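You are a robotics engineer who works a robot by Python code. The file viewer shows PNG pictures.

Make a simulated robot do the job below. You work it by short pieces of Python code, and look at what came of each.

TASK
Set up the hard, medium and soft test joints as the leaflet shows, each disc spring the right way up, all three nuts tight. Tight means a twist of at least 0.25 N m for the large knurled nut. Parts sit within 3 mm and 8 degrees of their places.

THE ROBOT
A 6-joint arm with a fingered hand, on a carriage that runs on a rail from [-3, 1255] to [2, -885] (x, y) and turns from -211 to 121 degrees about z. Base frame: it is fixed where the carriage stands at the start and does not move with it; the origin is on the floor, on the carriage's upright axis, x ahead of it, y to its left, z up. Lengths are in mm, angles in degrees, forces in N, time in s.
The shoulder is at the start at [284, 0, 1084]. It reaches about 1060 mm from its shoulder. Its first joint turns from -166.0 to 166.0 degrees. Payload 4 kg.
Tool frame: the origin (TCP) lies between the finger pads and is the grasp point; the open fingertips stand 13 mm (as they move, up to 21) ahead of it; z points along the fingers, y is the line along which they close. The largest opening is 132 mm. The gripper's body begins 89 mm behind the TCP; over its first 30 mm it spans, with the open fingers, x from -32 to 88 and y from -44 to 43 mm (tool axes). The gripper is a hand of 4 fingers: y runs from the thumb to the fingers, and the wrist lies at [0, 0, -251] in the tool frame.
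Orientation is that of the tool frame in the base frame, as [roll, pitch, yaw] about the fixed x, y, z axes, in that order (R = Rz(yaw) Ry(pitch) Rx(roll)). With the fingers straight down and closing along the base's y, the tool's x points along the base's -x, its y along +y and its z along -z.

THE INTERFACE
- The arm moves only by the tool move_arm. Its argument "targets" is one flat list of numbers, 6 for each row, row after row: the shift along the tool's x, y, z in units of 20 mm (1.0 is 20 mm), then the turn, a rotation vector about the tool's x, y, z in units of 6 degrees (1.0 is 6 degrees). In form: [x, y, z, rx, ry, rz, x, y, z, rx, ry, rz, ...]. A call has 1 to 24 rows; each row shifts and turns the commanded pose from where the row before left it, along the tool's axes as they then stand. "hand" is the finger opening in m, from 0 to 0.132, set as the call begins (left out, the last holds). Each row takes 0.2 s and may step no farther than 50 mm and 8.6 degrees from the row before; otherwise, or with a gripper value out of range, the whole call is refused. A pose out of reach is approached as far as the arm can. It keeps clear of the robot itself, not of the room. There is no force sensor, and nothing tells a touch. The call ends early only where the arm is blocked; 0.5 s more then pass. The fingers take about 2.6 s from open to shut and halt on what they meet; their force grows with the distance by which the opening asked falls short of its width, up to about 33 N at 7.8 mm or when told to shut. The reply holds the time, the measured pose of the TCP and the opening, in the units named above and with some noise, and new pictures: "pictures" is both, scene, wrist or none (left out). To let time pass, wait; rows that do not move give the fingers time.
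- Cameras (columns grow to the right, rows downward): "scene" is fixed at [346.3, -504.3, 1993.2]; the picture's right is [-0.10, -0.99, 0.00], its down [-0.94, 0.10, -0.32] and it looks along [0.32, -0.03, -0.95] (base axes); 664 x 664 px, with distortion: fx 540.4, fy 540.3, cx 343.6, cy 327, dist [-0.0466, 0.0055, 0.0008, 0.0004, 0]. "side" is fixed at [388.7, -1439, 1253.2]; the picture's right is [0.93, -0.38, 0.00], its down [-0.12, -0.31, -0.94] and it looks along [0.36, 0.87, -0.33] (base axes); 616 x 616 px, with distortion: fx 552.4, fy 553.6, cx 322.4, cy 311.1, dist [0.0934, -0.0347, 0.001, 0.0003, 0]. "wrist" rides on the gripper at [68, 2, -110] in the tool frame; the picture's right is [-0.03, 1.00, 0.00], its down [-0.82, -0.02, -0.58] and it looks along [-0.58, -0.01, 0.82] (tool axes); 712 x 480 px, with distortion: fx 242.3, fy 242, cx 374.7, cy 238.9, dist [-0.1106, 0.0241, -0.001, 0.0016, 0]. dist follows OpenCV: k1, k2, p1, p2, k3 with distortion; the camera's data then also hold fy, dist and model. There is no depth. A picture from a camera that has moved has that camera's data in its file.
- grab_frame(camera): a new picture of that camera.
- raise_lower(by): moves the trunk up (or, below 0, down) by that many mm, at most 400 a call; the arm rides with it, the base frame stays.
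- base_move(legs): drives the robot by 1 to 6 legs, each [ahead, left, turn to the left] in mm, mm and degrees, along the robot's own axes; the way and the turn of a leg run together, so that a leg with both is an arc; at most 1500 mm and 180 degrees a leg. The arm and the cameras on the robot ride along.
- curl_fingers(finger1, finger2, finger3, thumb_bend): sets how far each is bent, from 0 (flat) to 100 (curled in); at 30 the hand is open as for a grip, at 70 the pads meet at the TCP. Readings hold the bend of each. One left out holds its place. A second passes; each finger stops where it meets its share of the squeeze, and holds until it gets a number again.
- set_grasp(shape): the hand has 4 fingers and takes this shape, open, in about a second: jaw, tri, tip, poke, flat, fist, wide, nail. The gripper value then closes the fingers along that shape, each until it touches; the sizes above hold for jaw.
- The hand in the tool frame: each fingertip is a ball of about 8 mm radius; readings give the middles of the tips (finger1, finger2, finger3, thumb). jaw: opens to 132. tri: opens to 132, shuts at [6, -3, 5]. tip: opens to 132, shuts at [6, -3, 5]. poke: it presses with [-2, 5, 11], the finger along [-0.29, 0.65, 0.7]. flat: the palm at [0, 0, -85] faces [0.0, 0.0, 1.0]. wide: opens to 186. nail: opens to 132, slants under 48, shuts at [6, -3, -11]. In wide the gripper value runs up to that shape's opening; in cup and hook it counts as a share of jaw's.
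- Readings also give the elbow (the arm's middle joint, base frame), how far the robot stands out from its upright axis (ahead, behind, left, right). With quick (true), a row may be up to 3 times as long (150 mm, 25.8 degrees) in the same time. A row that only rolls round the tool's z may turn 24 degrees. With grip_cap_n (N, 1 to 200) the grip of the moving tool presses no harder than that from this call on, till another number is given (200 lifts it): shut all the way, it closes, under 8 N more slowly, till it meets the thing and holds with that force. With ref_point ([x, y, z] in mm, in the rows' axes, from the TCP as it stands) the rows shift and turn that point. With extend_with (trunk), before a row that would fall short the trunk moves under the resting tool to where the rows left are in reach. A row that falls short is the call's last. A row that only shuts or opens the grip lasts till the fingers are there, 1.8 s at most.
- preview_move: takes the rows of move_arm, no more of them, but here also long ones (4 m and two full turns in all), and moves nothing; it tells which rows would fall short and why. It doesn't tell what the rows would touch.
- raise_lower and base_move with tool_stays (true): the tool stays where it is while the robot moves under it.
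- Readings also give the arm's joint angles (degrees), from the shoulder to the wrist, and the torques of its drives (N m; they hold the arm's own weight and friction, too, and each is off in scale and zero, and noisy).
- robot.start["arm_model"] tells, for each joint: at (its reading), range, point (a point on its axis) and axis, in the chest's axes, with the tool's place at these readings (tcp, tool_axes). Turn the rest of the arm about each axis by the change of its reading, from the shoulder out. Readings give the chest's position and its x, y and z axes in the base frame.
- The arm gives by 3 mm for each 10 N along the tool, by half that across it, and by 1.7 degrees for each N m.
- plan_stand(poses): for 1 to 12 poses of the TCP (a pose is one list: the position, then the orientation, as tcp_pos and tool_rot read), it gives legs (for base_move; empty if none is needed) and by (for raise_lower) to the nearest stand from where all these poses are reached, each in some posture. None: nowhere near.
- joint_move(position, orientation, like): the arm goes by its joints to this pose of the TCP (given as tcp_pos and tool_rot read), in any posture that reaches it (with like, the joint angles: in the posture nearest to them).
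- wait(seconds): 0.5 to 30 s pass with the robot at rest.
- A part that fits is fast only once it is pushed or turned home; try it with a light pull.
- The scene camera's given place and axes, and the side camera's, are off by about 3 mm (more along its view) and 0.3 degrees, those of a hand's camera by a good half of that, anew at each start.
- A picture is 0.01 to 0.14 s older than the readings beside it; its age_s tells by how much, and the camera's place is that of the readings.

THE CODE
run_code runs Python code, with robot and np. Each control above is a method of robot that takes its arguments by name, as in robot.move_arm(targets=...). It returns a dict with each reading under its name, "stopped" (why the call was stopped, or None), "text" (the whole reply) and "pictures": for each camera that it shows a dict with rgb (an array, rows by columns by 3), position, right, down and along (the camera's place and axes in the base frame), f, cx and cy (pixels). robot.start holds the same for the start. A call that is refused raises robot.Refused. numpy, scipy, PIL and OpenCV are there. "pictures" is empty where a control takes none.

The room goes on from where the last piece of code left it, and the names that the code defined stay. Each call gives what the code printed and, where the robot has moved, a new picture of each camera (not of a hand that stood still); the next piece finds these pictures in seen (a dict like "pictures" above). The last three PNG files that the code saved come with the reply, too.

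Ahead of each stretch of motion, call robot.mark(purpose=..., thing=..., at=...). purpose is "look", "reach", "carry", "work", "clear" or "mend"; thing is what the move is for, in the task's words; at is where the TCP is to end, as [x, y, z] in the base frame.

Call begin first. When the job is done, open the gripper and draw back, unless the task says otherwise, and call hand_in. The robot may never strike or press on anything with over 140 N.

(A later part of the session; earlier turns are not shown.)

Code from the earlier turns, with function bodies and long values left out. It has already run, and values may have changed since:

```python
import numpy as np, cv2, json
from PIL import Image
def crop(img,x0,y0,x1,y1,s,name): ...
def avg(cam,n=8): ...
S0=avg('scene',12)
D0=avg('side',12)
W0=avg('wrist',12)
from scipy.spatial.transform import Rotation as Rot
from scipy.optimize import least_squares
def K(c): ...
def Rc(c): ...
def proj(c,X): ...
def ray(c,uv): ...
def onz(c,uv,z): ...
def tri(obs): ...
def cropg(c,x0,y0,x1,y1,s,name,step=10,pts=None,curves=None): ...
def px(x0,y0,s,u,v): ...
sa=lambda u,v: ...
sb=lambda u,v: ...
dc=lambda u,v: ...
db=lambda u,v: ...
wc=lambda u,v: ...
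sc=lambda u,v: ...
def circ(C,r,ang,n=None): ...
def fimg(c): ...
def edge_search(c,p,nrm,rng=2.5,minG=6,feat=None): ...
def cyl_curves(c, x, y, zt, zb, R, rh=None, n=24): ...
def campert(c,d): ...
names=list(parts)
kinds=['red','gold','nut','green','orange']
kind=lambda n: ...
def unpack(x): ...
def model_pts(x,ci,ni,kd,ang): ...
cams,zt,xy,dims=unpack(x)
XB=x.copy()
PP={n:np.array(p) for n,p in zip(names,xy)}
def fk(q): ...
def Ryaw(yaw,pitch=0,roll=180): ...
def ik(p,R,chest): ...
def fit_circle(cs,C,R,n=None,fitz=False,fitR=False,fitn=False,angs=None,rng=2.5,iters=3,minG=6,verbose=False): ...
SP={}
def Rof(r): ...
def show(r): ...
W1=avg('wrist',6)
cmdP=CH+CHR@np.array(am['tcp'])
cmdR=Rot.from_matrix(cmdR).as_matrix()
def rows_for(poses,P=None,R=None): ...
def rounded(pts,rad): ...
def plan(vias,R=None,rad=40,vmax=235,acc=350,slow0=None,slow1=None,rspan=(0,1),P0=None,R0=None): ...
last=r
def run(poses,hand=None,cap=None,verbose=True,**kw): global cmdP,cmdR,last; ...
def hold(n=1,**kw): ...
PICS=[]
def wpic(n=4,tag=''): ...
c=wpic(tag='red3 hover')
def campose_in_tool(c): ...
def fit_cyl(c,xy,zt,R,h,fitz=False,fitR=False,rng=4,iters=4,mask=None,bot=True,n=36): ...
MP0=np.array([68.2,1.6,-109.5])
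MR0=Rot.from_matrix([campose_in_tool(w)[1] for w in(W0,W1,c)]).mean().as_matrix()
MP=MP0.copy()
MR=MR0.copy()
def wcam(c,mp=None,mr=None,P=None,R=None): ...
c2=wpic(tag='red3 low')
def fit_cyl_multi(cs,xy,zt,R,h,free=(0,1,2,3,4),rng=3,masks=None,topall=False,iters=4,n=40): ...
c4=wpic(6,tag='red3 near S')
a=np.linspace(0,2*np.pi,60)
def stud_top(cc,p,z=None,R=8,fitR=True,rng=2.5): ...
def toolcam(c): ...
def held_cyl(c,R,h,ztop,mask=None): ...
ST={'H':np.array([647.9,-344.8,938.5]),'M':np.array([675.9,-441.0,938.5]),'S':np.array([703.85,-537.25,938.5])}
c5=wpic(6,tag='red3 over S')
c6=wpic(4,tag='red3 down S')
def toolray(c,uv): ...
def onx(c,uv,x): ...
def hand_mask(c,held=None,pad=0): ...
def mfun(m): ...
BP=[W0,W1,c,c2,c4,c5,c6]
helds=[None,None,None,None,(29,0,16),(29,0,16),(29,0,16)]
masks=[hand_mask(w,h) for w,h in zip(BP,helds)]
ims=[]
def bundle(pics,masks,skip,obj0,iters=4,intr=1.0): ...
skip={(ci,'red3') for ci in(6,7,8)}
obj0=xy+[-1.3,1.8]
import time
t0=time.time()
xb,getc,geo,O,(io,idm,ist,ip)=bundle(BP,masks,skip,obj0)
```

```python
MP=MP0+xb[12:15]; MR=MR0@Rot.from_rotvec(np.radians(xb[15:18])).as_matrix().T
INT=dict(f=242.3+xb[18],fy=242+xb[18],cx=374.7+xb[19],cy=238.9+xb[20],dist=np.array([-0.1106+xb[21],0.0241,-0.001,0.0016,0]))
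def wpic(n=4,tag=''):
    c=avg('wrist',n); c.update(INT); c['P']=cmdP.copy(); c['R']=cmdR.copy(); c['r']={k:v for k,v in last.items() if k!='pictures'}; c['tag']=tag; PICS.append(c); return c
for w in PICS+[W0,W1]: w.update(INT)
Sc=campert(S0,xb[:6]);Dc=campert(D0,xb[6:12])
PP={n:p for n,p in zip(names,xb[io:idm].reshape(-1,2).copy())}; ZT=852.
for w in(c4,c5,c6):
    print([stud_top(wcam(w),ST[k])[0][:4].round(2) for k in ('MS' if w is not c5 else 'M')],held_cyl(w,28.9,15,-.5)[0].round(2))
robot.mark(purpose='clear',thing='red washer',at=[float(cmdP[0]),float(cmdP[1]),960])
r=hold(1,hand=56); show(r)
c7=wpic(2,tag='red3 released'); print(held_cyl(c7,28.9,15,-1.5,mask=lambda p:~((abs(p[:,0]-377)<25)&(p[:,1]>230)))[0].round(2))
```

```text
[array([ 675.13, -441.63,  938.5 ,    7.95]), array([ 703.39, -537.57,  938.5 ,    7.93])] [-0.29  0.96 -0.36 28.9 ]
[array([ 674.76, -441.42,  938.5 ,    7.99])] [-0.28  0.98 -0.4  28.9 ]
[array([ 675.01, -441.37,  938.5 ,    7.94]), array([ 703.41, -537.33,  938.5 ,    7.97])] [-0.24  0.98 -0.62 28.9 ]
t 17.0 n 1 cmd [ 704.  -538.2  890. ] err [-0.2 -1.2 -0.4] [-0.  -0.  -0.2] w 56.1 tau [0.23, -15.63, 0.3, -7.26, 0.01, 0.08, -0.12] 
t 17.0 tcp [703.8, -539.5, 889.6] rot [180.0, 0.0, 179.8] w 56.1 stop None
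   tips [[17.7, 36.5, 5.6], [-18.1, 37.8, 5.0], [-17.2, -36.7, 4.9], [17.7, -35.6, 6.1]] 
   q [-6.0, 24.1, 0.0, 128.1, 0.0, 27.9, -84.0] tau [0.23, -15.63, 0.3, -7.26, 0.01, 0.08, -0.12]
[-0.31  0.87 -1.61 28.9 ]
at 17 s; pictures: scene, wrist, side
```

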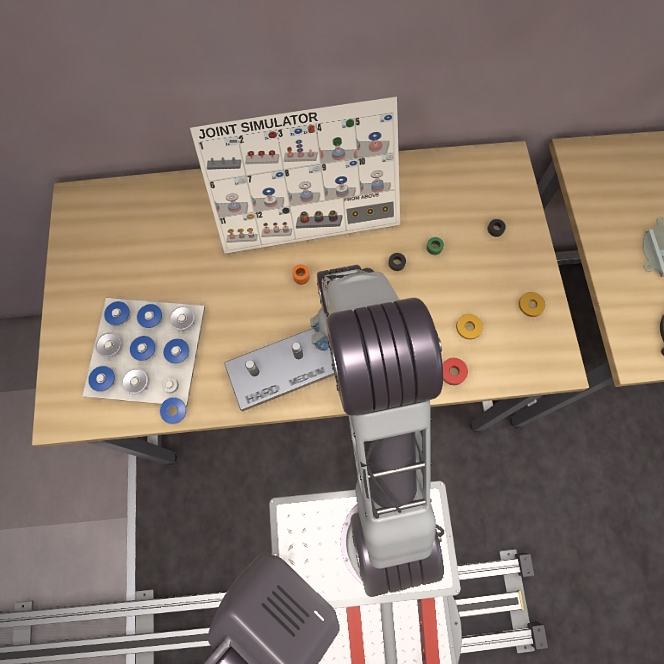

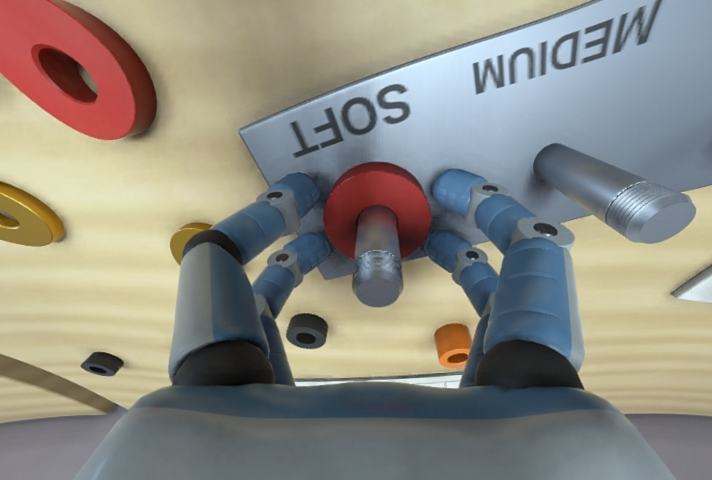

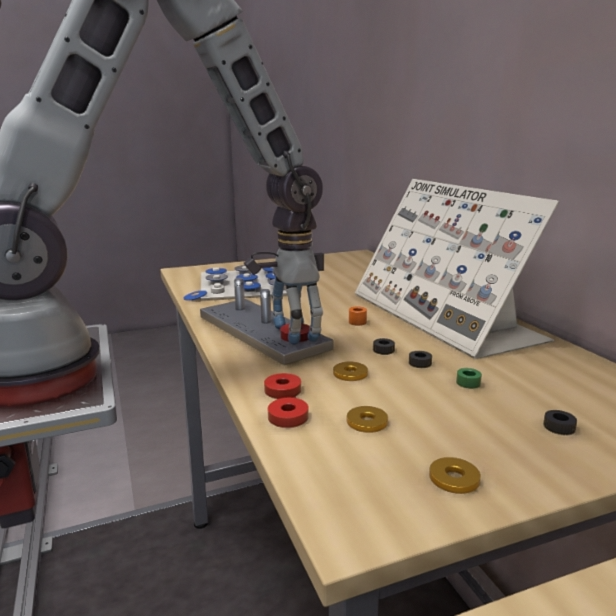

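```python
ST={'H':np.array([646.8,-345.5,938.5]),'M':np.array([675.0,-441.45,938.5]),'S':np.array([703.4,-537.45,938.5])}
def mk(p,thing,at): robot.mark(purpose=p,thing=thing,at=[float(round(v,1)) for v in at])
def yaw_of(R): return np.degrees(np.arctan2(R[1,0],R[0,0]))%360
def measure_cyl(w,g,zt,R_,h,held=None,show=None):
    cw=wcam(w); m=mfun(hand_mask(w,held)); v,e,cv=fit_cyl(cw,g,zt,R_,h,mask=m); v,e,cv=fit_cyl(cw,v[:2],zt,R_,h,fitz=True,mask=m,rng=2.5)
    print('measured',v.round(2),'res',round(e,2),'shift',(v[:2]-np.array(g)).round(1))
    if show: cropg(w,270,100,490,300,4,show,curves=cv,step=20)
    return v
g=PP['red2']; mk('reach','red washer',[*g,868])
r=run(plan([[*cmdP[:2],975],[*g,960],[*g,892]],Ryaw(167),rad=[38,60],rspan=(.2,.85)))
w=wpic(tag='red2 hover'); v=measure_cyl(w,g,867,28.9,15,show='a.png')
```

```text
t 19.6 n 11 cmd [ 608.4 -771.6  892. ] err [-1.  -0.4  0. ] [0.04 0.19 0.1 ] w 55.9 tau [-0.18, -14.24, -0.33, -6.23, -0.1, 0.05, -0.04] 
measured [ 608.89 -771.71  865.86   28.9 ] res 0.08 shift [ 0.5 -0.1]
at 20 s; pictures: scene, wrist, side, a.png
```

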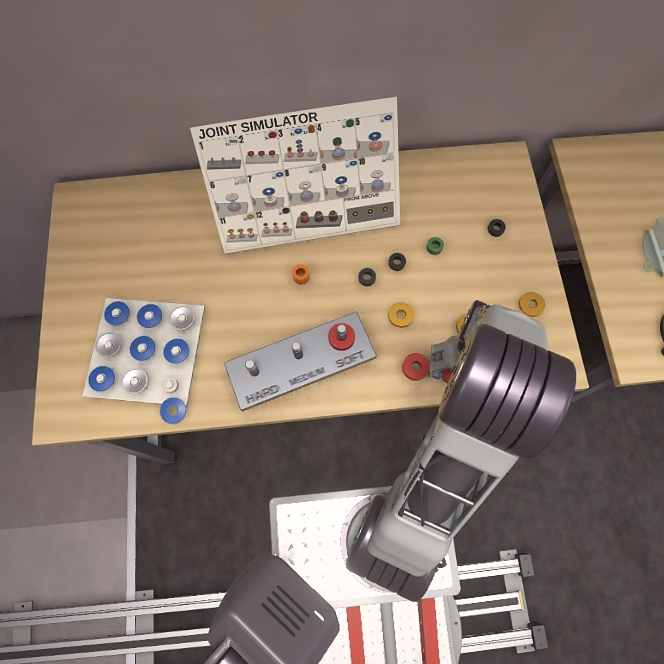

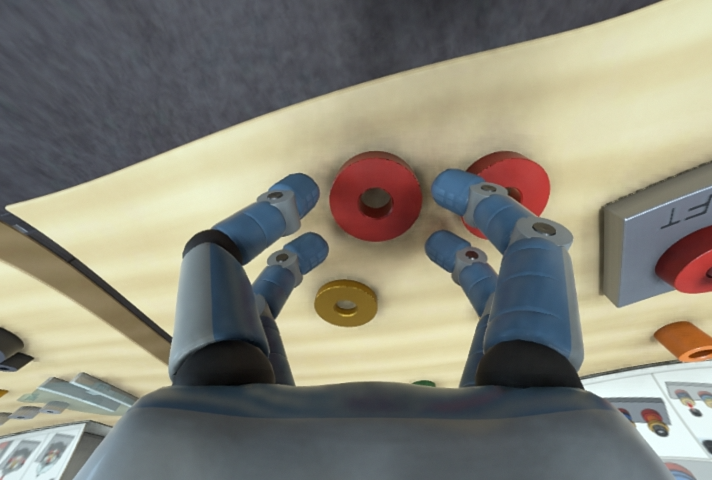

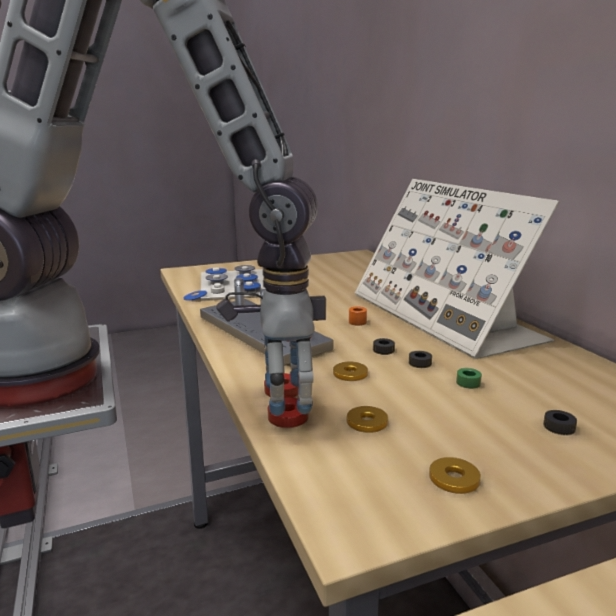

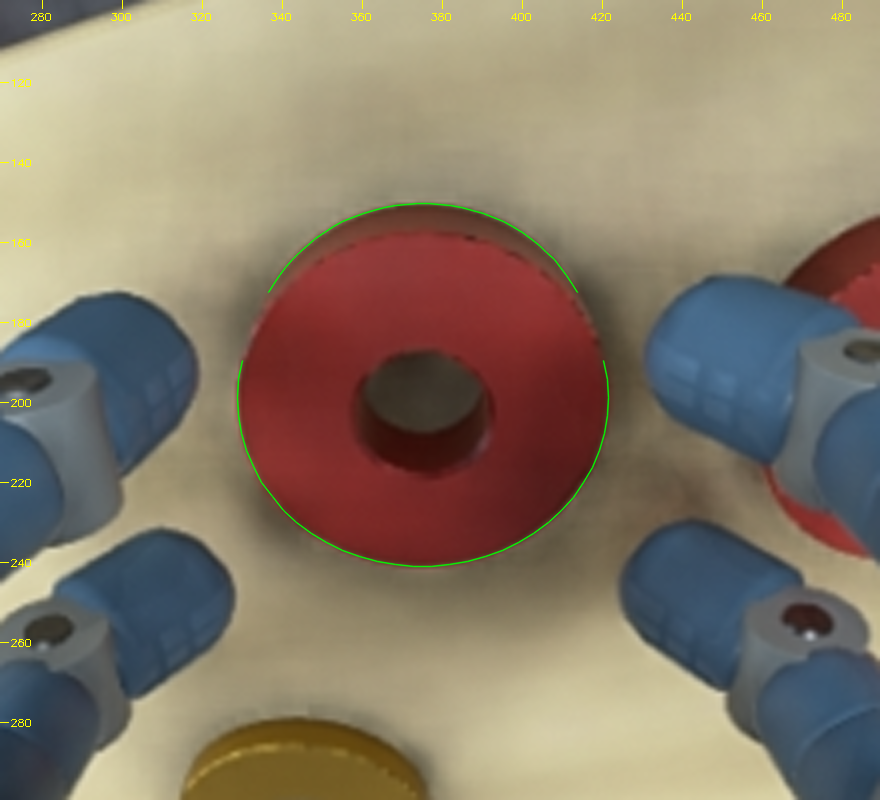

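```python
def held_off(w,R_,h,zt,show=None):
    t=toolcam(w); m=mfun(hand_mask(w,pad=-1.5))
    v,e,cv=fit_cyl(t,[-.3,.8],zt,R_,h,fitz=True,mask=m,rng=3.5)
    if show: cropg(w,290,130,470,290,5,show,curves=cv,step=20)
    o=w['R']@Ryaw(180).T@v[:3]; print('held (tool-aligned)',v.round(2),'res',round(e,2),'w',w['r']['gripper_width']); return v[:3]
def offs(v,R): return R@Ryaw(180).T@v
r=run(plan([[*(v[:2]-offs(np.array([-.3,.5,0]),cmdR)[:2]),866.8]],vmax=70))
r=hold(1,hand=0,cap=15)
w=wpic(tag='red2 grip'); ho=held_off(w,28.9,15,-1)
t2=ST['M'][:2]-offs(ho,cmdR)[:2]
mk('carry','red washer',[*t2,890])
r=run(plan([[*cmdP[:2],985],[*t2,985],[*t2,957]],rad=[90,26],slow0=(6,60)))
w=wpic(tag='red2 over M'); cw=wcam(w); ho=held_off(w,28.9,15,-1)
for k in 'HS': print(k,stud_top(cw,ST[k])[0].round(2))
p=ST['M'];cu=[proj(cw,circ(p,8,a)),proj(cw,circ(p-[0,0,65],10,a)),proj(cw,circ(p-[0,0,4],10,a))]+[proj(cw,circ(ST[k],8,a)) for k in 'HS']
cropg(w,160,90,600,300,3,'a.png',curves=cu,step=20);cropg(w,340,145,415,245,9,'b.png',curves=cu[:3]);
```

```text
t 20.6 n 3 cmd [ 609.1 -772.3  866.8] err [-2.   0.8  0.4] [ 0.07  0.29 -0.  ] w 55.9 tau [-0.06, -14.69, 0.11, -5.62, 0.01, 0.06, -0.04] 
t 21.7 n 1 cmd [ 609.1 -772.3  866.8] err [-1.8  0.8  0.1] [-0.05  0.22  0.  ] w 41.2 tau [0.63, -15.19, -0.06, -6.09, 0.04, 0.04, -0.15] 
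held (tool-aligned) [ 0.21  0.67  0.03 28.9 ] res 0.1 w 41.2
t 24.8 n 13 cmd [ 674.6 -442.1  957. ] err [ 0.2  0.1 -0.4] [-0.05  0.22  0.  ] w 40.8 tau [1.0, -14.96, -0.2, -9.38, 0.07, 0.04, -0.16] 
held (tool-aligned) [ 0.26  0.53  0.39 28.9 ] res 0.09 w 40.8
H [ 647.16 -345.86  938.5     7.96    0.      0.  ]
S [ 703.13 -538.25  938.5     7.99    0.      0.  ]
at 25 s; pictures: scene, wrist, side, a.png, b.png
```

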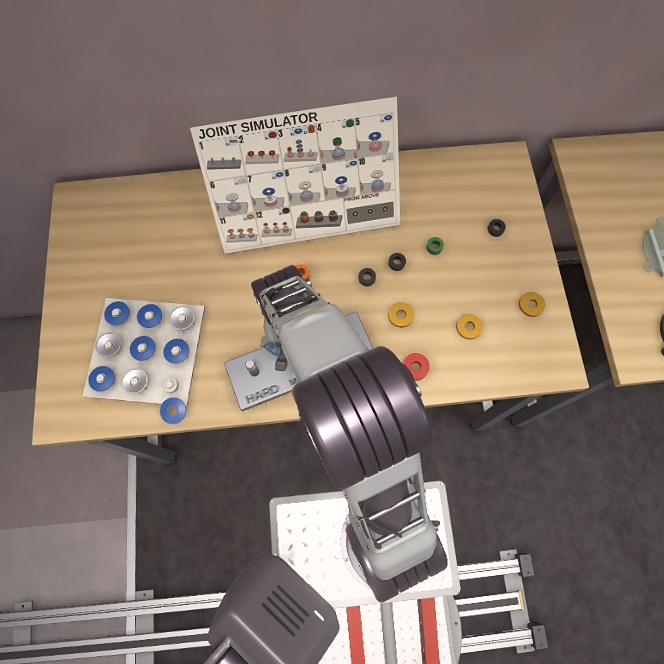

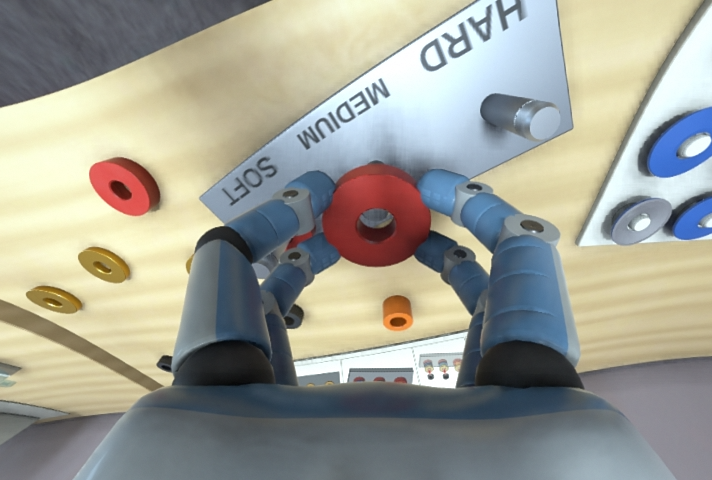

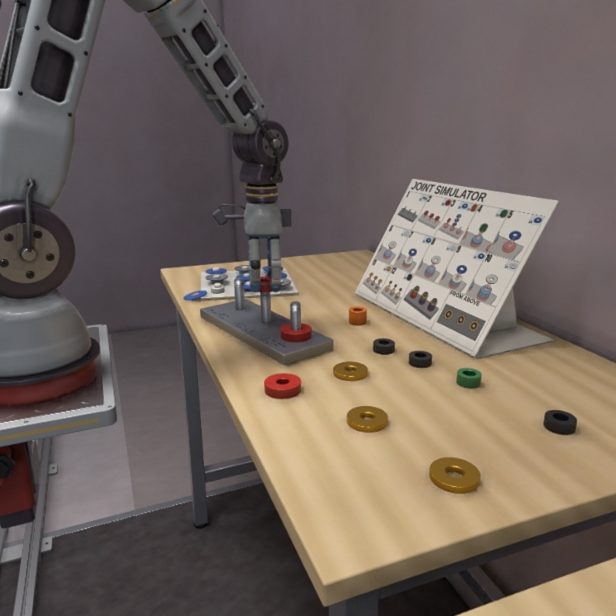

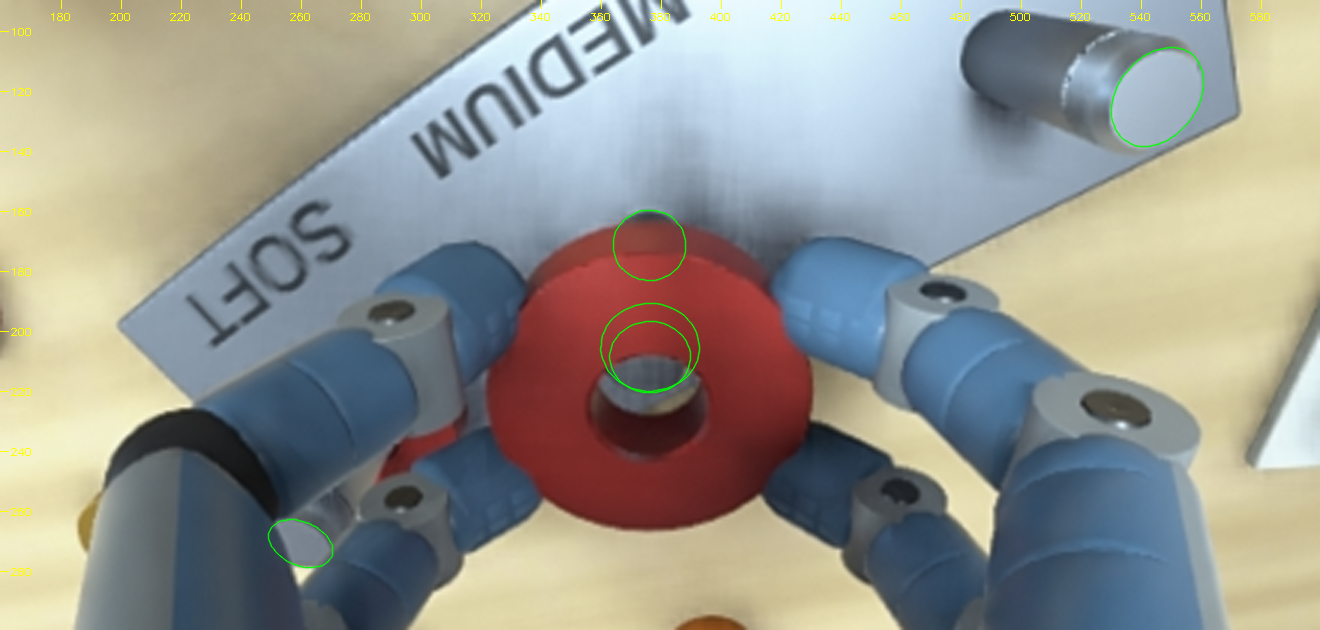

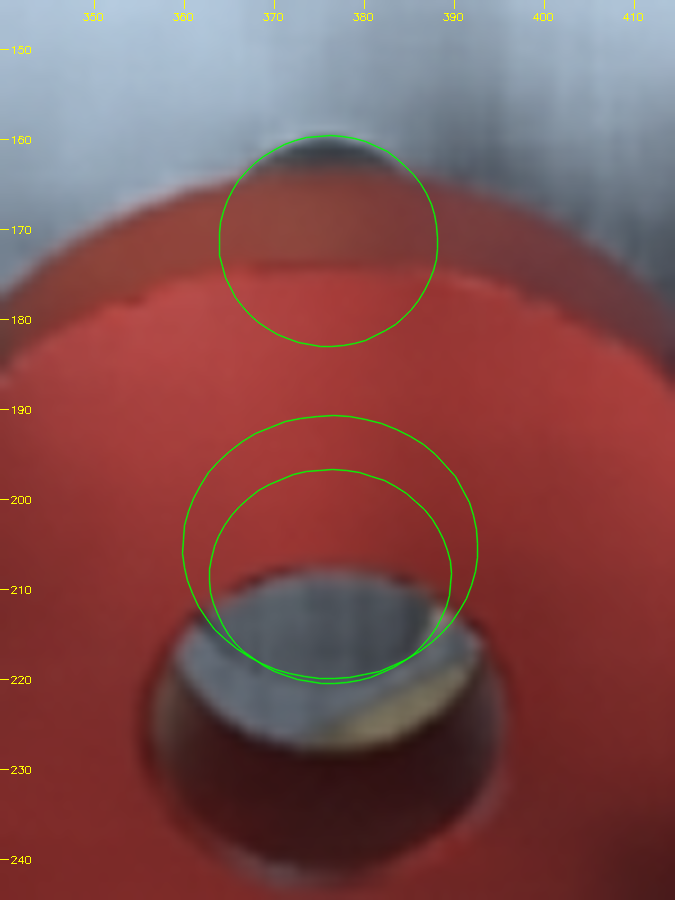

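```python
t2=np.array([675.1,-441.8])-offs(ho,cmdR)[:2]
r=run(plan([[*t2,954],[*t2,888.8]],rad=2,vmax=75,slow0=(8,25)))
mk('clear','red washer',[*t2,960])
r=hold(1,hand=56)
w=wpic(tag='red2 released'); cw=wcam(w); print(held_cyl(w,28.9,15,-.5,mask=lambda p:~((abs(p[:,0]-377)<25)&(p[:,1]>230)))[0].round(2))
for k in 'MH': print(k,stud_top(cw,ST[k])[0].round(2))
Image.fromarray(w['rgb']).save('a.png')
g=PP['red1']+[.5,-.3]; mk('reach','red washer',[*g,867])
r=run(plan([[*cmdP[:2],980],[*g,975],[*g,892]],Ryaw(169),rad=[38,70],rspan=(.2,.85)))
w=wpic(tag='red1 hover'); v=measure_cyl(w,g,867,28.9,15)
```

```text
t 26.7 n 7 cmd [ 674.7 -442.3  888.8] err [ 0.2 -0.8 -1.7] [-0.05  0.22  0.  ] w 40.8 tau [0.42, -16.92, -0.07, -7.4, -0.1, 0.09, -0.07] 
t 28.0 n 1 cmd [ 674.7 -442.3  888.8] err [ 0.1 -0.8 -1.7] [-0.05  0.22  0.1 ] w 57.2 tau [0.51, -15.73, -0.06, -7.2, -0.02, 0.13, -0.11] 
[ 0.36  0.45  0.29 28.9 ]
M [ 675.33 -441.88  938.5     8.11    0.      0.  ]
H [ 647.07 -344.86  938.5     8.05    0.      0.  ]
t 30.8 n 12 cmd [ 627.6 -691.2  892. ] err [-0.6 -2.3  0. ] [ 0.1  -0.02 -0.1 ] w 56.9 tau [-0.06, -13.54, -0.23, -5.99, -0.09, 0.02, -0.04] 
measured [ 626.08 -690.25  866.44   28.9 ] res 0.06 shift [-1.5  1. ]
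at 31 s; pictures: scene, wrist, side, a.png
```

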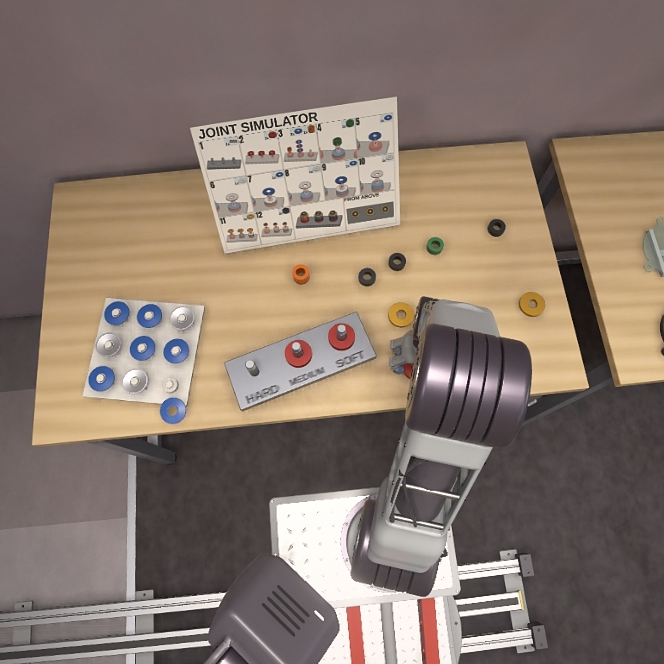

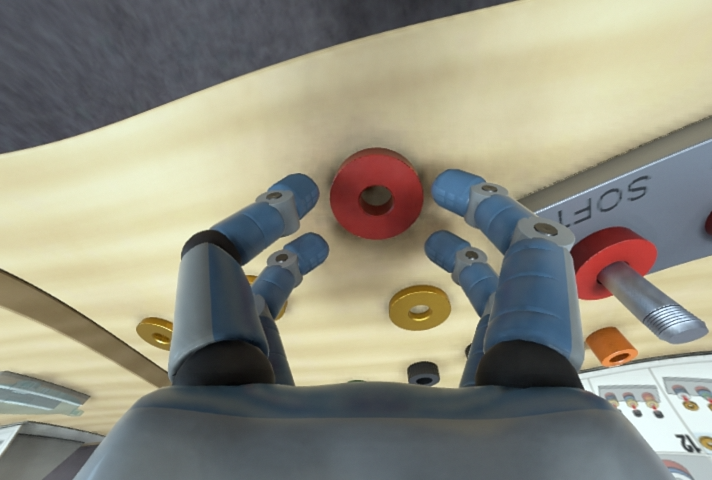

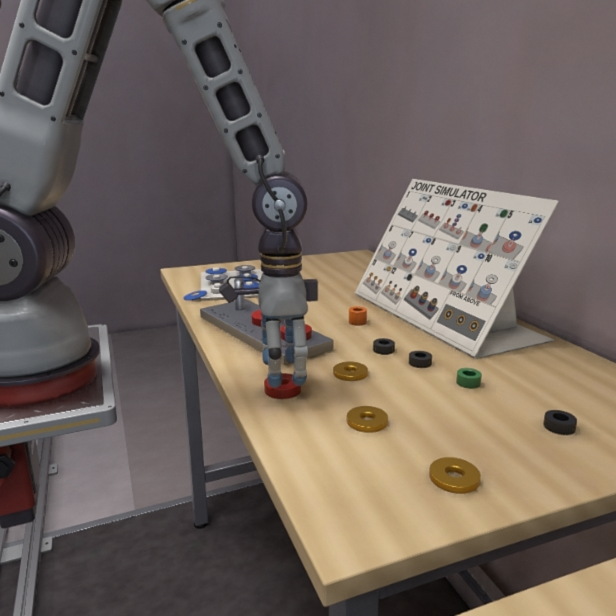

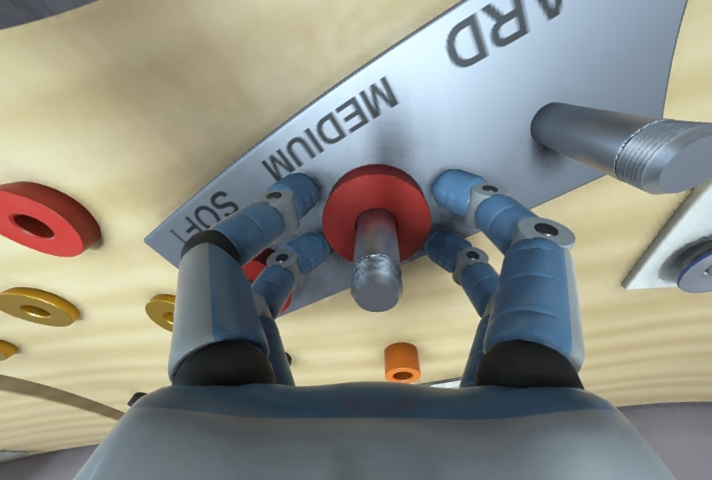

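```python
r=run(plan([[*(v[:2]-offs(np.array([0,.5,0]),cmdR)[:2]),867.2]],vmax=70))
r=hold(1,hand=0,cap=15)
w=wpic(tag='red1 grip'); ho=held_off(w,28.9,15,-.5)
ST['M'][:2]=[675.15,-441.8]; ST['H'][:2]=[647.1,-345.7]
t2=ST['H'][:2]-offs(ho,cmdR)[:2]
mk('carry','red washer',[*t2,890])
r=run(plan([[*cmdP[:2],988],[*t2,985],[*t2,957]],rad=[60,26],slow0=(6,60)))
w=wpic(tag='red1 over H'); cw=wcam(w); ho=held_off(w,28.9,15,-1)
for k in 'MS': print(k,stud_top(cw,ST[k])[0].round(2))
p=ST['H'];cu=[proj(cw,circ(p,8,a)),proj(cw,circ(p-[0,0,65],10,a)),proj(cw,circ(p-[0,0,4],10,a))]+[proj(cw,circ(ST[k],8,a)) for k in 'MS']
cropg(w,200,90,712,340,2.5,'a.png',curves=cu,step=20);cropg(w,340,145,415,245,9,'b.png',curves=cu[:3]);
```

```text
t 31.9 n 3 cmd [ 626.  -690.7  867.2] err [ 0.6 -0.5 -0.4] [ 0.1  -0.02 -0.1 ] w 56.9 tau [0.99, -14.48, -0.12, -5.02, -0.12, 0.22, -0.18] 
t 33.0 n 1 cmd [ 626.  -690.7  867.2] err [ 0.2 -0.9 -0.1] [ 0.1  -0.02 -0.1 ] w 41.9 tau [0.68, -13.94, -0.05, -5.88, -0.02, 0.05, -0.2] 
held (tool-aligned) [ 0.44  0.48 -0.84 28.9 ] res 0.09 w 41.9
t 36.0 n 13 cmd [ 646.6 -346.1  957. ] err [ 0.7 -0.7  0.3] [-0.  -0.  -0.1] w 41.4 tau [-0.21, -14.7, -0.1, -9.74, 0.1, 0.03, -0.15] 
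held (tool-aligned) [ 0.46  0.21 -0.72 28.9 ] res 0.08 w 41.4
M [ 675.45 -444.29  938.5     9.62    0.      0.  ]
S [ 702.73 -537.93  938.5     8.71    0.      0.  ]
at 36 s; pictures: scene, wrist, side, a.png, b.png
```

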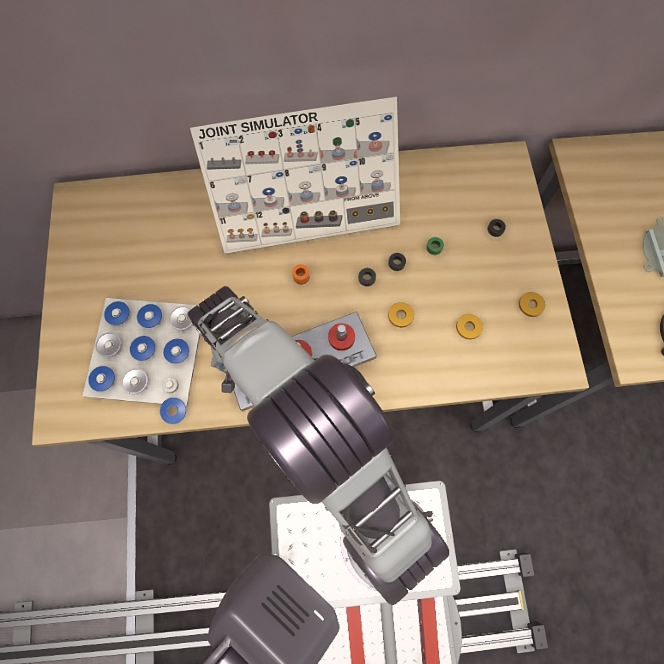

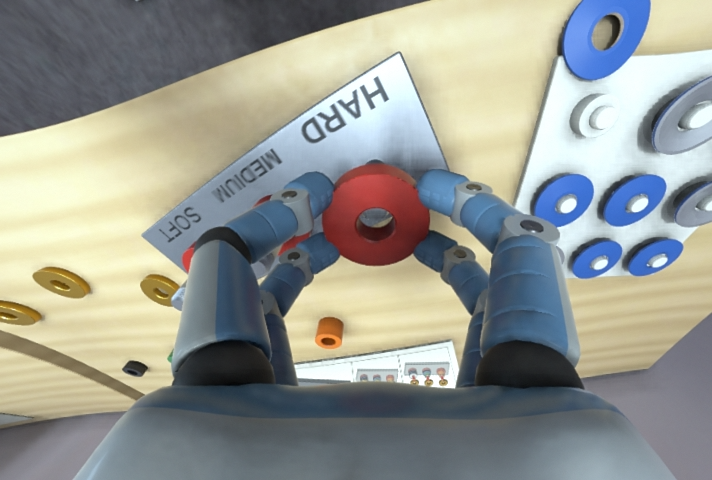

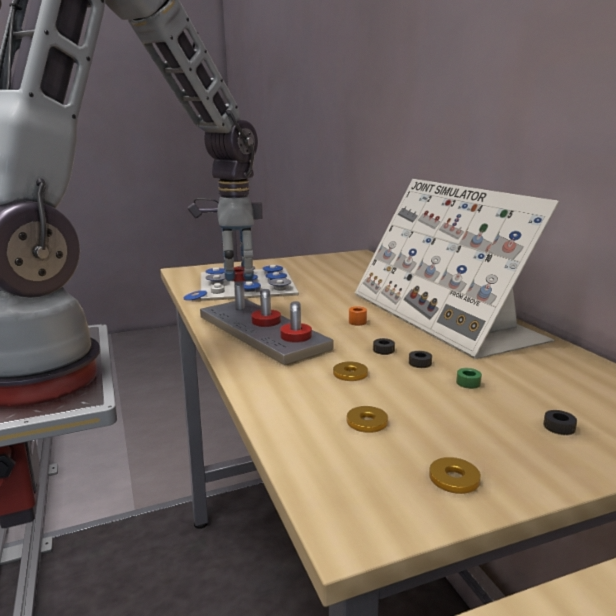

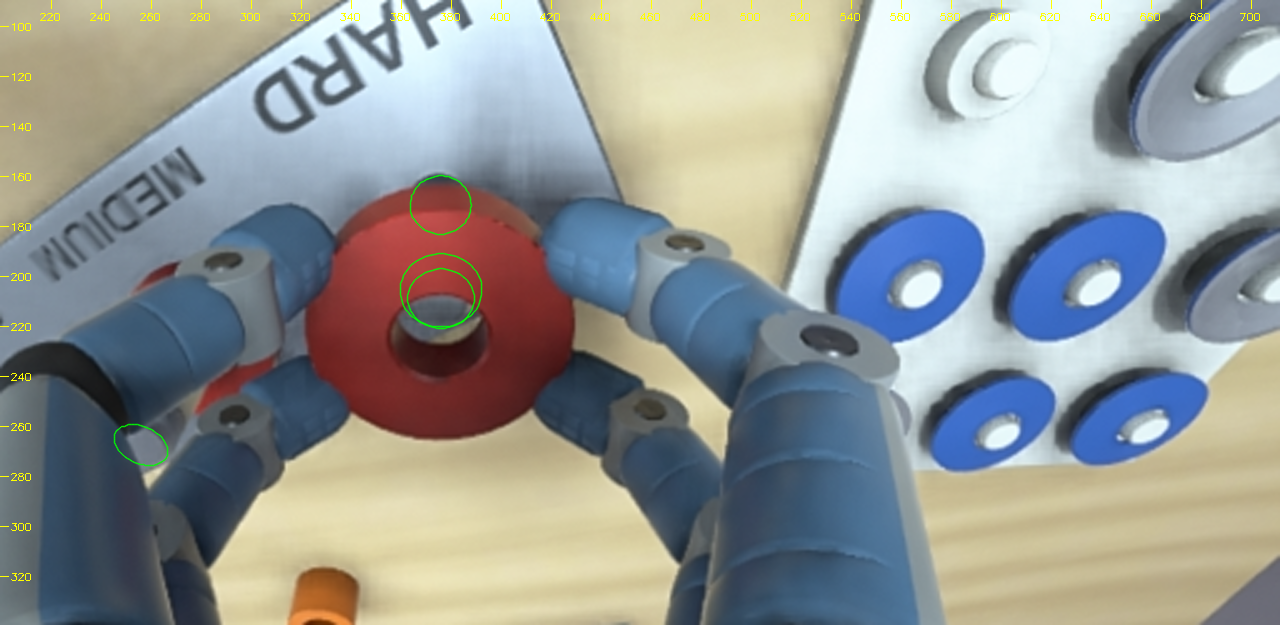

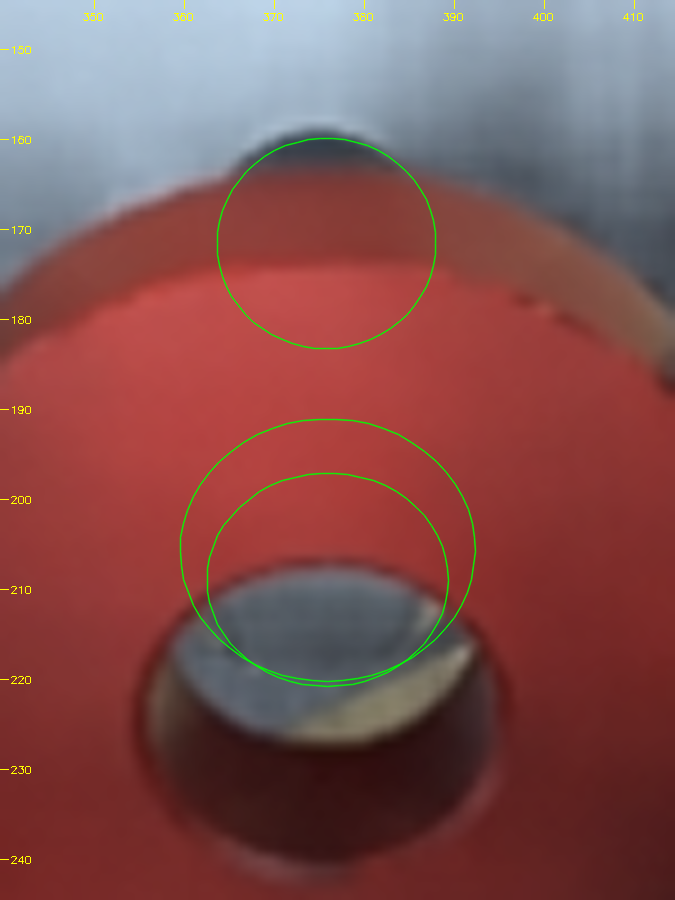

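```python
wH=w
ST['H'][:2]=[646.4,-346.0]
t2=ST['H'][:2]-offs(ho,cmdR)[:2]
r=run(plan([[*t2,955],[*t2,889.8]],rad=2,vmax=75,slow0=(8,25)))
mk('clear','red washer',[*t2,960])
r=hold(1,hand=56)
w=wpic(tag='red1 released'); cw=wcam(w); print(held_cyl(w,28.9,15,-1,mask=lambda p:~((abs(p[:,0]-377)<25)&(p[:,1]>230)))[0].round(2))
print(stud_top(cw,ST['H'])[0].round(2))
wH2=w
cropg(wH,520,0,712,160,6,'a.png');cropg(w,520,60,712,340,4,'b.png');
```

```text
t 37.9 n 7 cmd [ 645.9 -346.1  889.8] err [-1.1 -0.9  0. ] [ 0.1  -0.02 -0.1 ] w 41.3 tau [0.3, -17.76, 0.27, -7.65, 0.01, 0.22, -0.11] 
t 39.1 n 1 cmd [ 645.9 -346.1  889.8] err [-1.1 -0.9  0.1] [ 0.1  -0.02 -0.1 ] w 56.7 tau [0.33, -15.9, -0.14, -7.61, -0.01, 0.12, -0.08] 
[ 0.57  0.11 -1.15 28.9 ]
[ 647.22 -346.06  938.5     8.02    0.      0.  ]
at 39 s; pictures: scene, wrist, side, a.png, b.png
```

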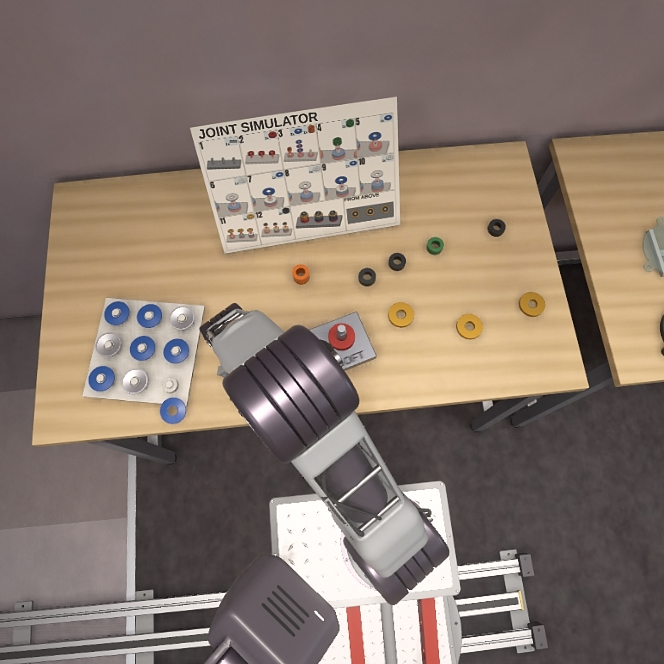

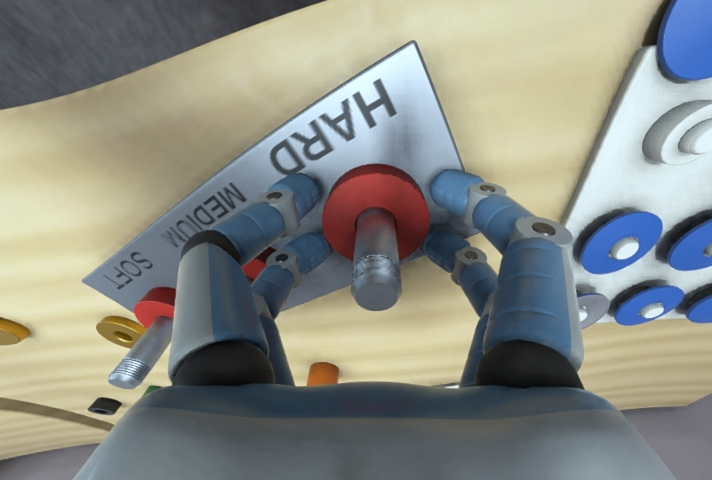

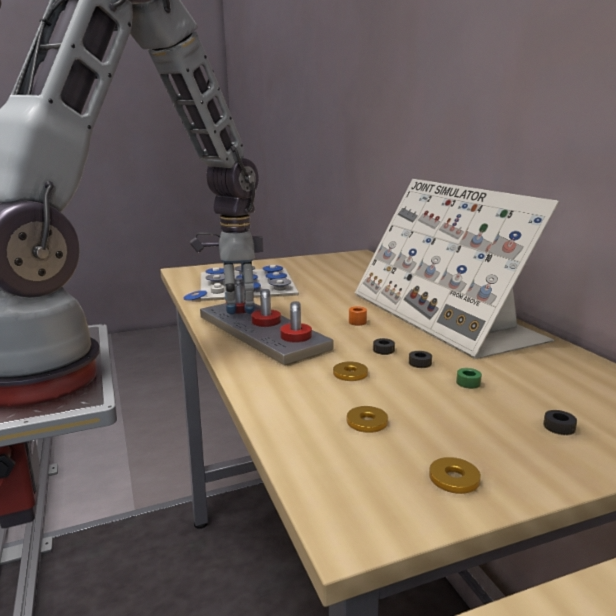

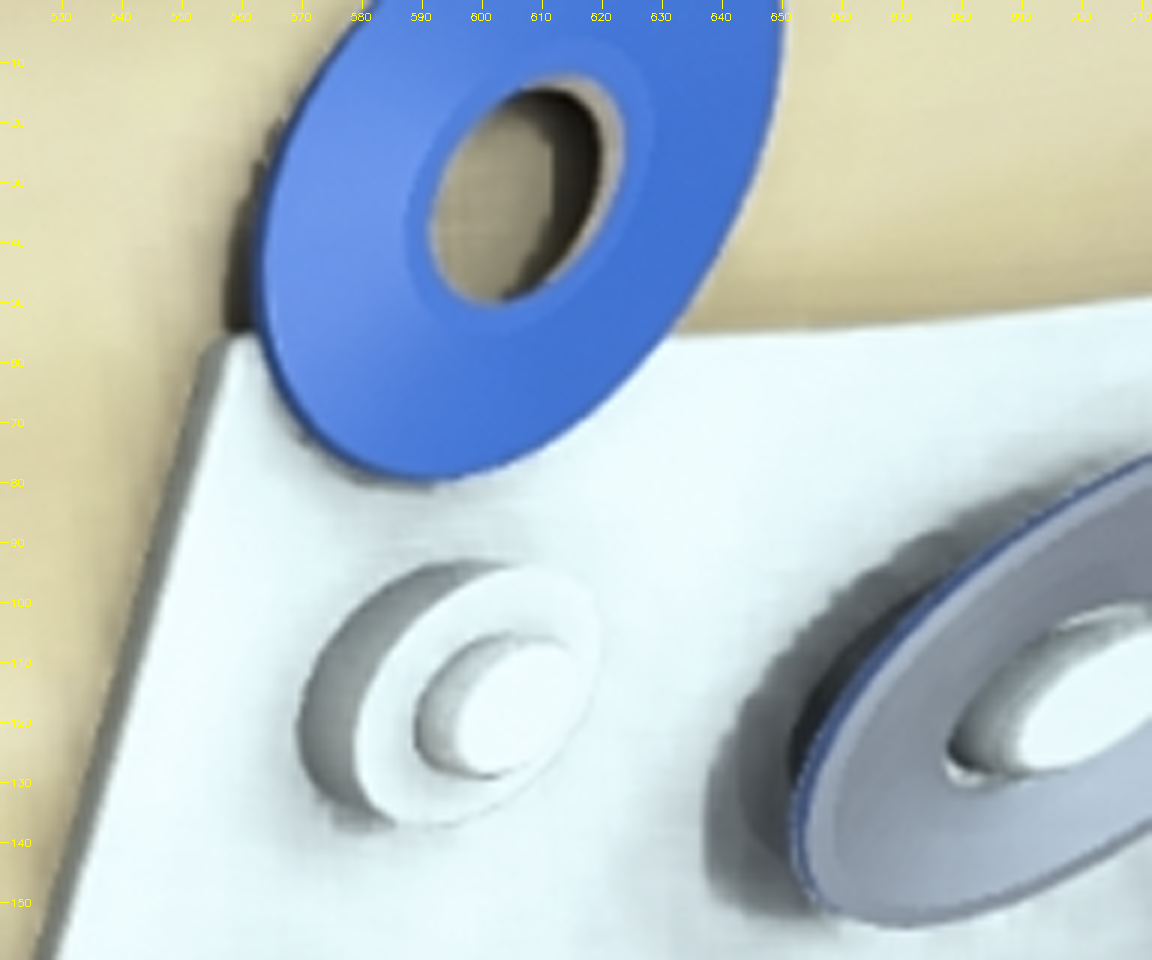

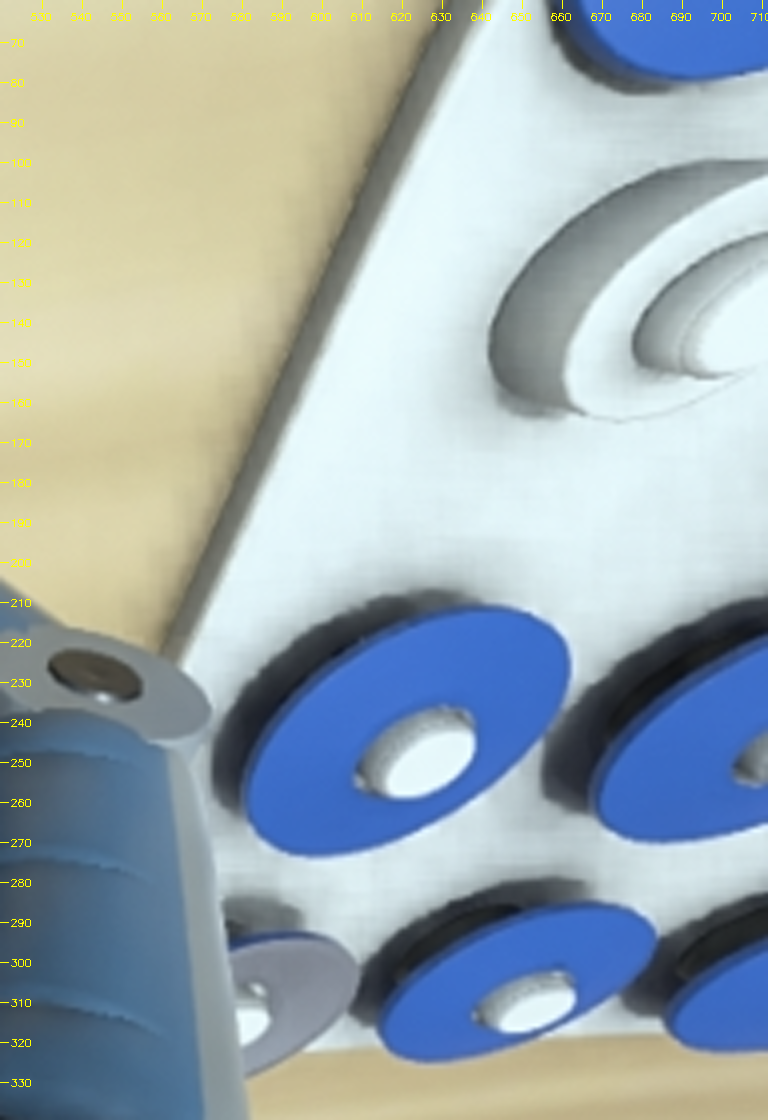

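```python
Sc['f32']=S0['f32'];Dc['f32']=D0['f32']
def fit_ring(cs,C,R_,n=(0,0,1),free=(0,1,2,3),masks=None,rng=2.5,iters=4,feat=None,dz=None,minG=6):
    v=np.array([*C,R_,n[0]/n[2],n[1]/n[2]],float); free=list(free)
    mp=lambda v,c,an:proj(c,circ(v[:3],v[3],an,[v[4],v[5],1]))
    for it in range(iters):
        O=[]
        for i,c in enumerate(cs):
            an=np.linspace(0,2*np.pi,90,endpoint=False)
            p=mp(v,c,an);t=mp(v,c,an+.01)-p;t/=np.linalg.norm(t,axis=1)[:,None];nr=np.c_[t[:,1],-t[:,0]]
            o=edge_search(c,p,nr,rng if it<2 else 1.5,minG,feat=None if feat is None else feat(c));ok=~np.isnan(o)
            if masks is not None and masks[i] is not None: ok&=masks[i](p)
            O.append((c,an[ok],(p+nr*o[:,None])[ok],nr[ok]))
        def rs(u):
            w=v.copy();w[free]=u
            return np.concatenate([((mp(w,c,an)-q)*nr).sum(1) for c,an,q,nr in O if len(an)])
        s=least_squares(rs,v[free],loss='cauchy',f_scale=.3);v[free]=s.x
    return v,np.median(np.abs(s.fun)),len(s.fun),O
def blue(c):
    f=fimg(c); return (f[...,2]-f[...,0])[...,None]
def ringpts(v,c): return proj(c,circ(v[:3],v[3],a,[v[4],v[5],1]))
cH,cH2=wcam(wH),wcam(wH2); mH,mH2=mfun(hand_mask(wH,(29,0,16))),mfun(hand_mask(wH2))
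SP2={};cu=[]
for k in('b00','b01','b11','b12','b20','bL'):
    v0=fit_ring([Sc,Dc],SP[k][:3]+[-2,1,3.5],28.4,n=[*SP[k][4:],1],free=(0,1,2,3,4,5) if k=='bL' else (0,1,2,3),feat=blue)[0]
    v,e,n_,O=fit_ring([Sc,Dc,cH,cH2],v0[:3],28.4,n=[*v0[4:],1],free=(0,1,2,3,4,5),masks=[None,None,mH,mH2],feat=blue); SP2[k]=v
    print(k,v0.round(2),v.round(2),round(e,2),n_); cu.append(ringpts(v,cH))
cropg(wH,500,0,712,300,4,'a.png',curves=cu[:4]+cu[5:]);
for k in('s02','s10','s21'):
    SP2[k]=SP[k]+[-2,1,3.5,0,0,0]
```

```text
b00 [811.98 -43.71 871.14  27.94   0.     0.  ] [ 8.1256e+02 -4.4130e+01  8.7098e+02  2.7890e+01 -2.0000e-02 -2.0000e-02] 0.21 288
b01 [ 798.11 -117.44  871.05   27.75    0.      0.  ] [ 7.9847e+02 -1.1770e+02  8.7094e+02  2.7410e+01 -3.0000e-02 -2.0000e-02] 0.22 311
b11 [ 724.04 -103.74  871.53   27.81    0.      0.  ] [ 7.2464e+02 -1.0428e+02  8.7134e+02  2.7940e+01 -0.0000e+00 -1.0000e-02] 0.22 296
b12 [ 710.47 -177.21  870.76   27.77    0.      0.  ] [ 7.1068e+02 -1.7769e+02  8.7110e+02  2.7570e+01 -2.0000e-02 -1.0000e-02] 0.2 284
b20 [664.31 -16.11 871.42  27.85   0.     0.  ] [ 6.6427e+02 -1.6130e+01  8.7151e+02  2.7670e+01 -1.0000e-02 -2.0000e-02] 0.03 173
bL [ 5.8277e+02 -1.6675e+02  8.5874e+02  2.7660e+01 -2.1000e-01  0.0000e+00] [ 5.8319e+02 -1.6695e+02  8.5837e+02  2.8070e+01 -1.9000e-01  3.0000e-02] 0.22 267
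at 39 s; pictures: a.png
```

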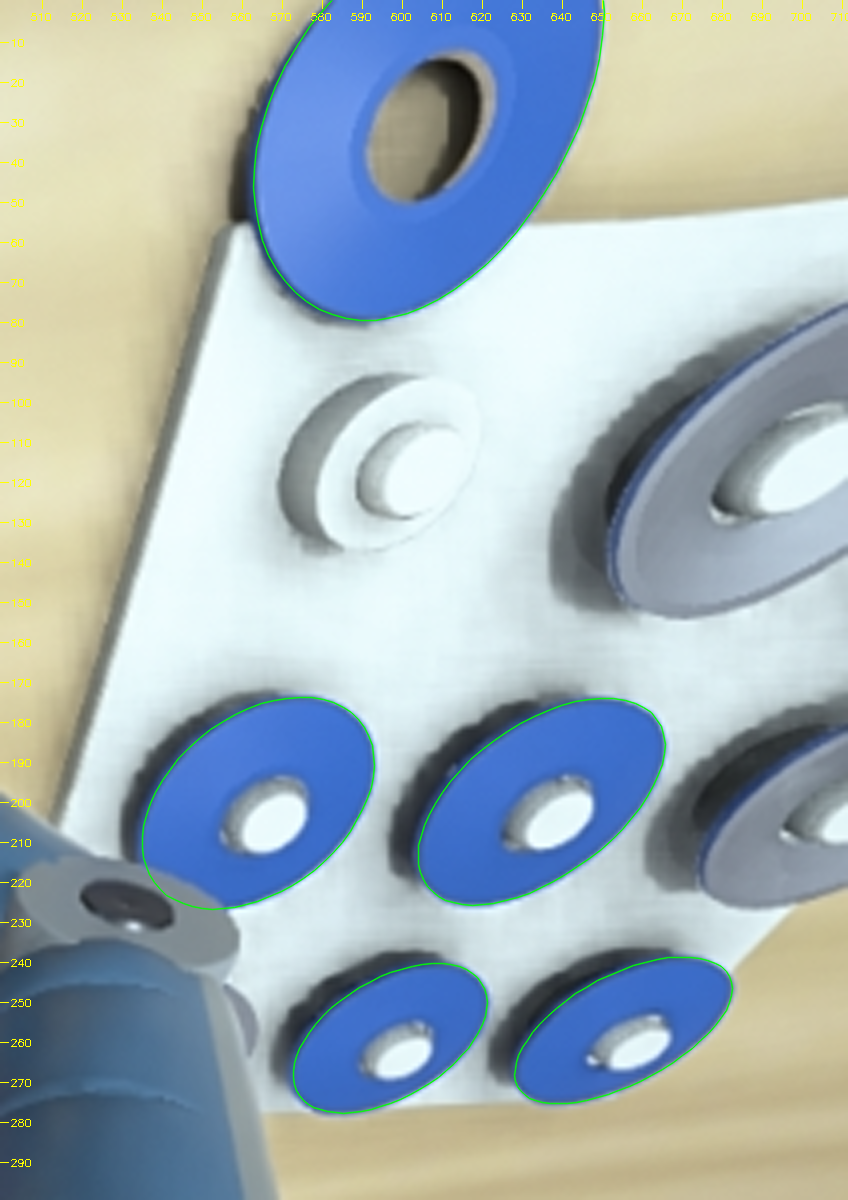

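```python
ST['H'][:2]=[646.7,-346.0]
YT=169.2
g=SP2['b12'][:2]; mk('reach','disc spring',[*g,876])
r=run(plan([[*cmdP[:2],975],[*g,965],[*g,898]],Ryaw(YT),rad=[38,60],rspan=(.2,.85)),hand=50)
w=wpic(tag='b12 hover'); cw=wcam(w); m=mfun(hand_mask(w,pad=-1))
cu=[]
for k in('b12','b11','b01','b00','bL'):
    v,e,n_,O=fit_ring([cw,cH],SP2[k][:3],28,n=[*SP2[k][4:],1] if k=='bL' else (0,0,1),free=(0,1,2,3,4,5) if k=='bL' else (0,1,2,3),masks=[m,mH],feat=blue)
    print(k,np.array2string(v,precision=2,suppress_small=True),round(e,2),[len(o[1]) for o in O]); cu.append(ringpts(v,cw))
v,e,n_,O=fit_ring([cw],SP2['b12'][:3],28,free=(0,1,2),masks=[m],feat=blue);print(v.round(2),e)
cropg(w,250,20,600,320,3.5,'a.png',curves=cu,step=20);
```

```text
t 41.5 n 10 cmd [ 710.7 -177.7  898. ] err [-0.7 -2.2 -2.3] [-0.08  0.12  0.1 ] w 49.8 tau [-0.01, -22.58, -0.42, -9.72, 0.07, 0.04, -0.09] 
b12 [ 712.22 -177.36  870.11   28.43    0.      0.  ] 0.22 [90, 70]
b11 [ 726.16 -102.6   869.96   28.25    0.      0.  ] 0.3 [42, 90]
b01 [ 803.69 -115.37  867.65   29.87    0.      0.  ] 0.21 [25, 57]
b00 [810.36 -47.42 873.45  27.82   0.     0.  ] 0.27 [11, 90]
bL [ 582.95 -183.31  878.65   25.16   -0.21    0.02] 0.03 [0, 62]
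[ 711.35 -177.2   872.01   28.      0.      0.  ] 0.0712594246352816
at 42 s; pictures: scene, wrist, side, a.png
```

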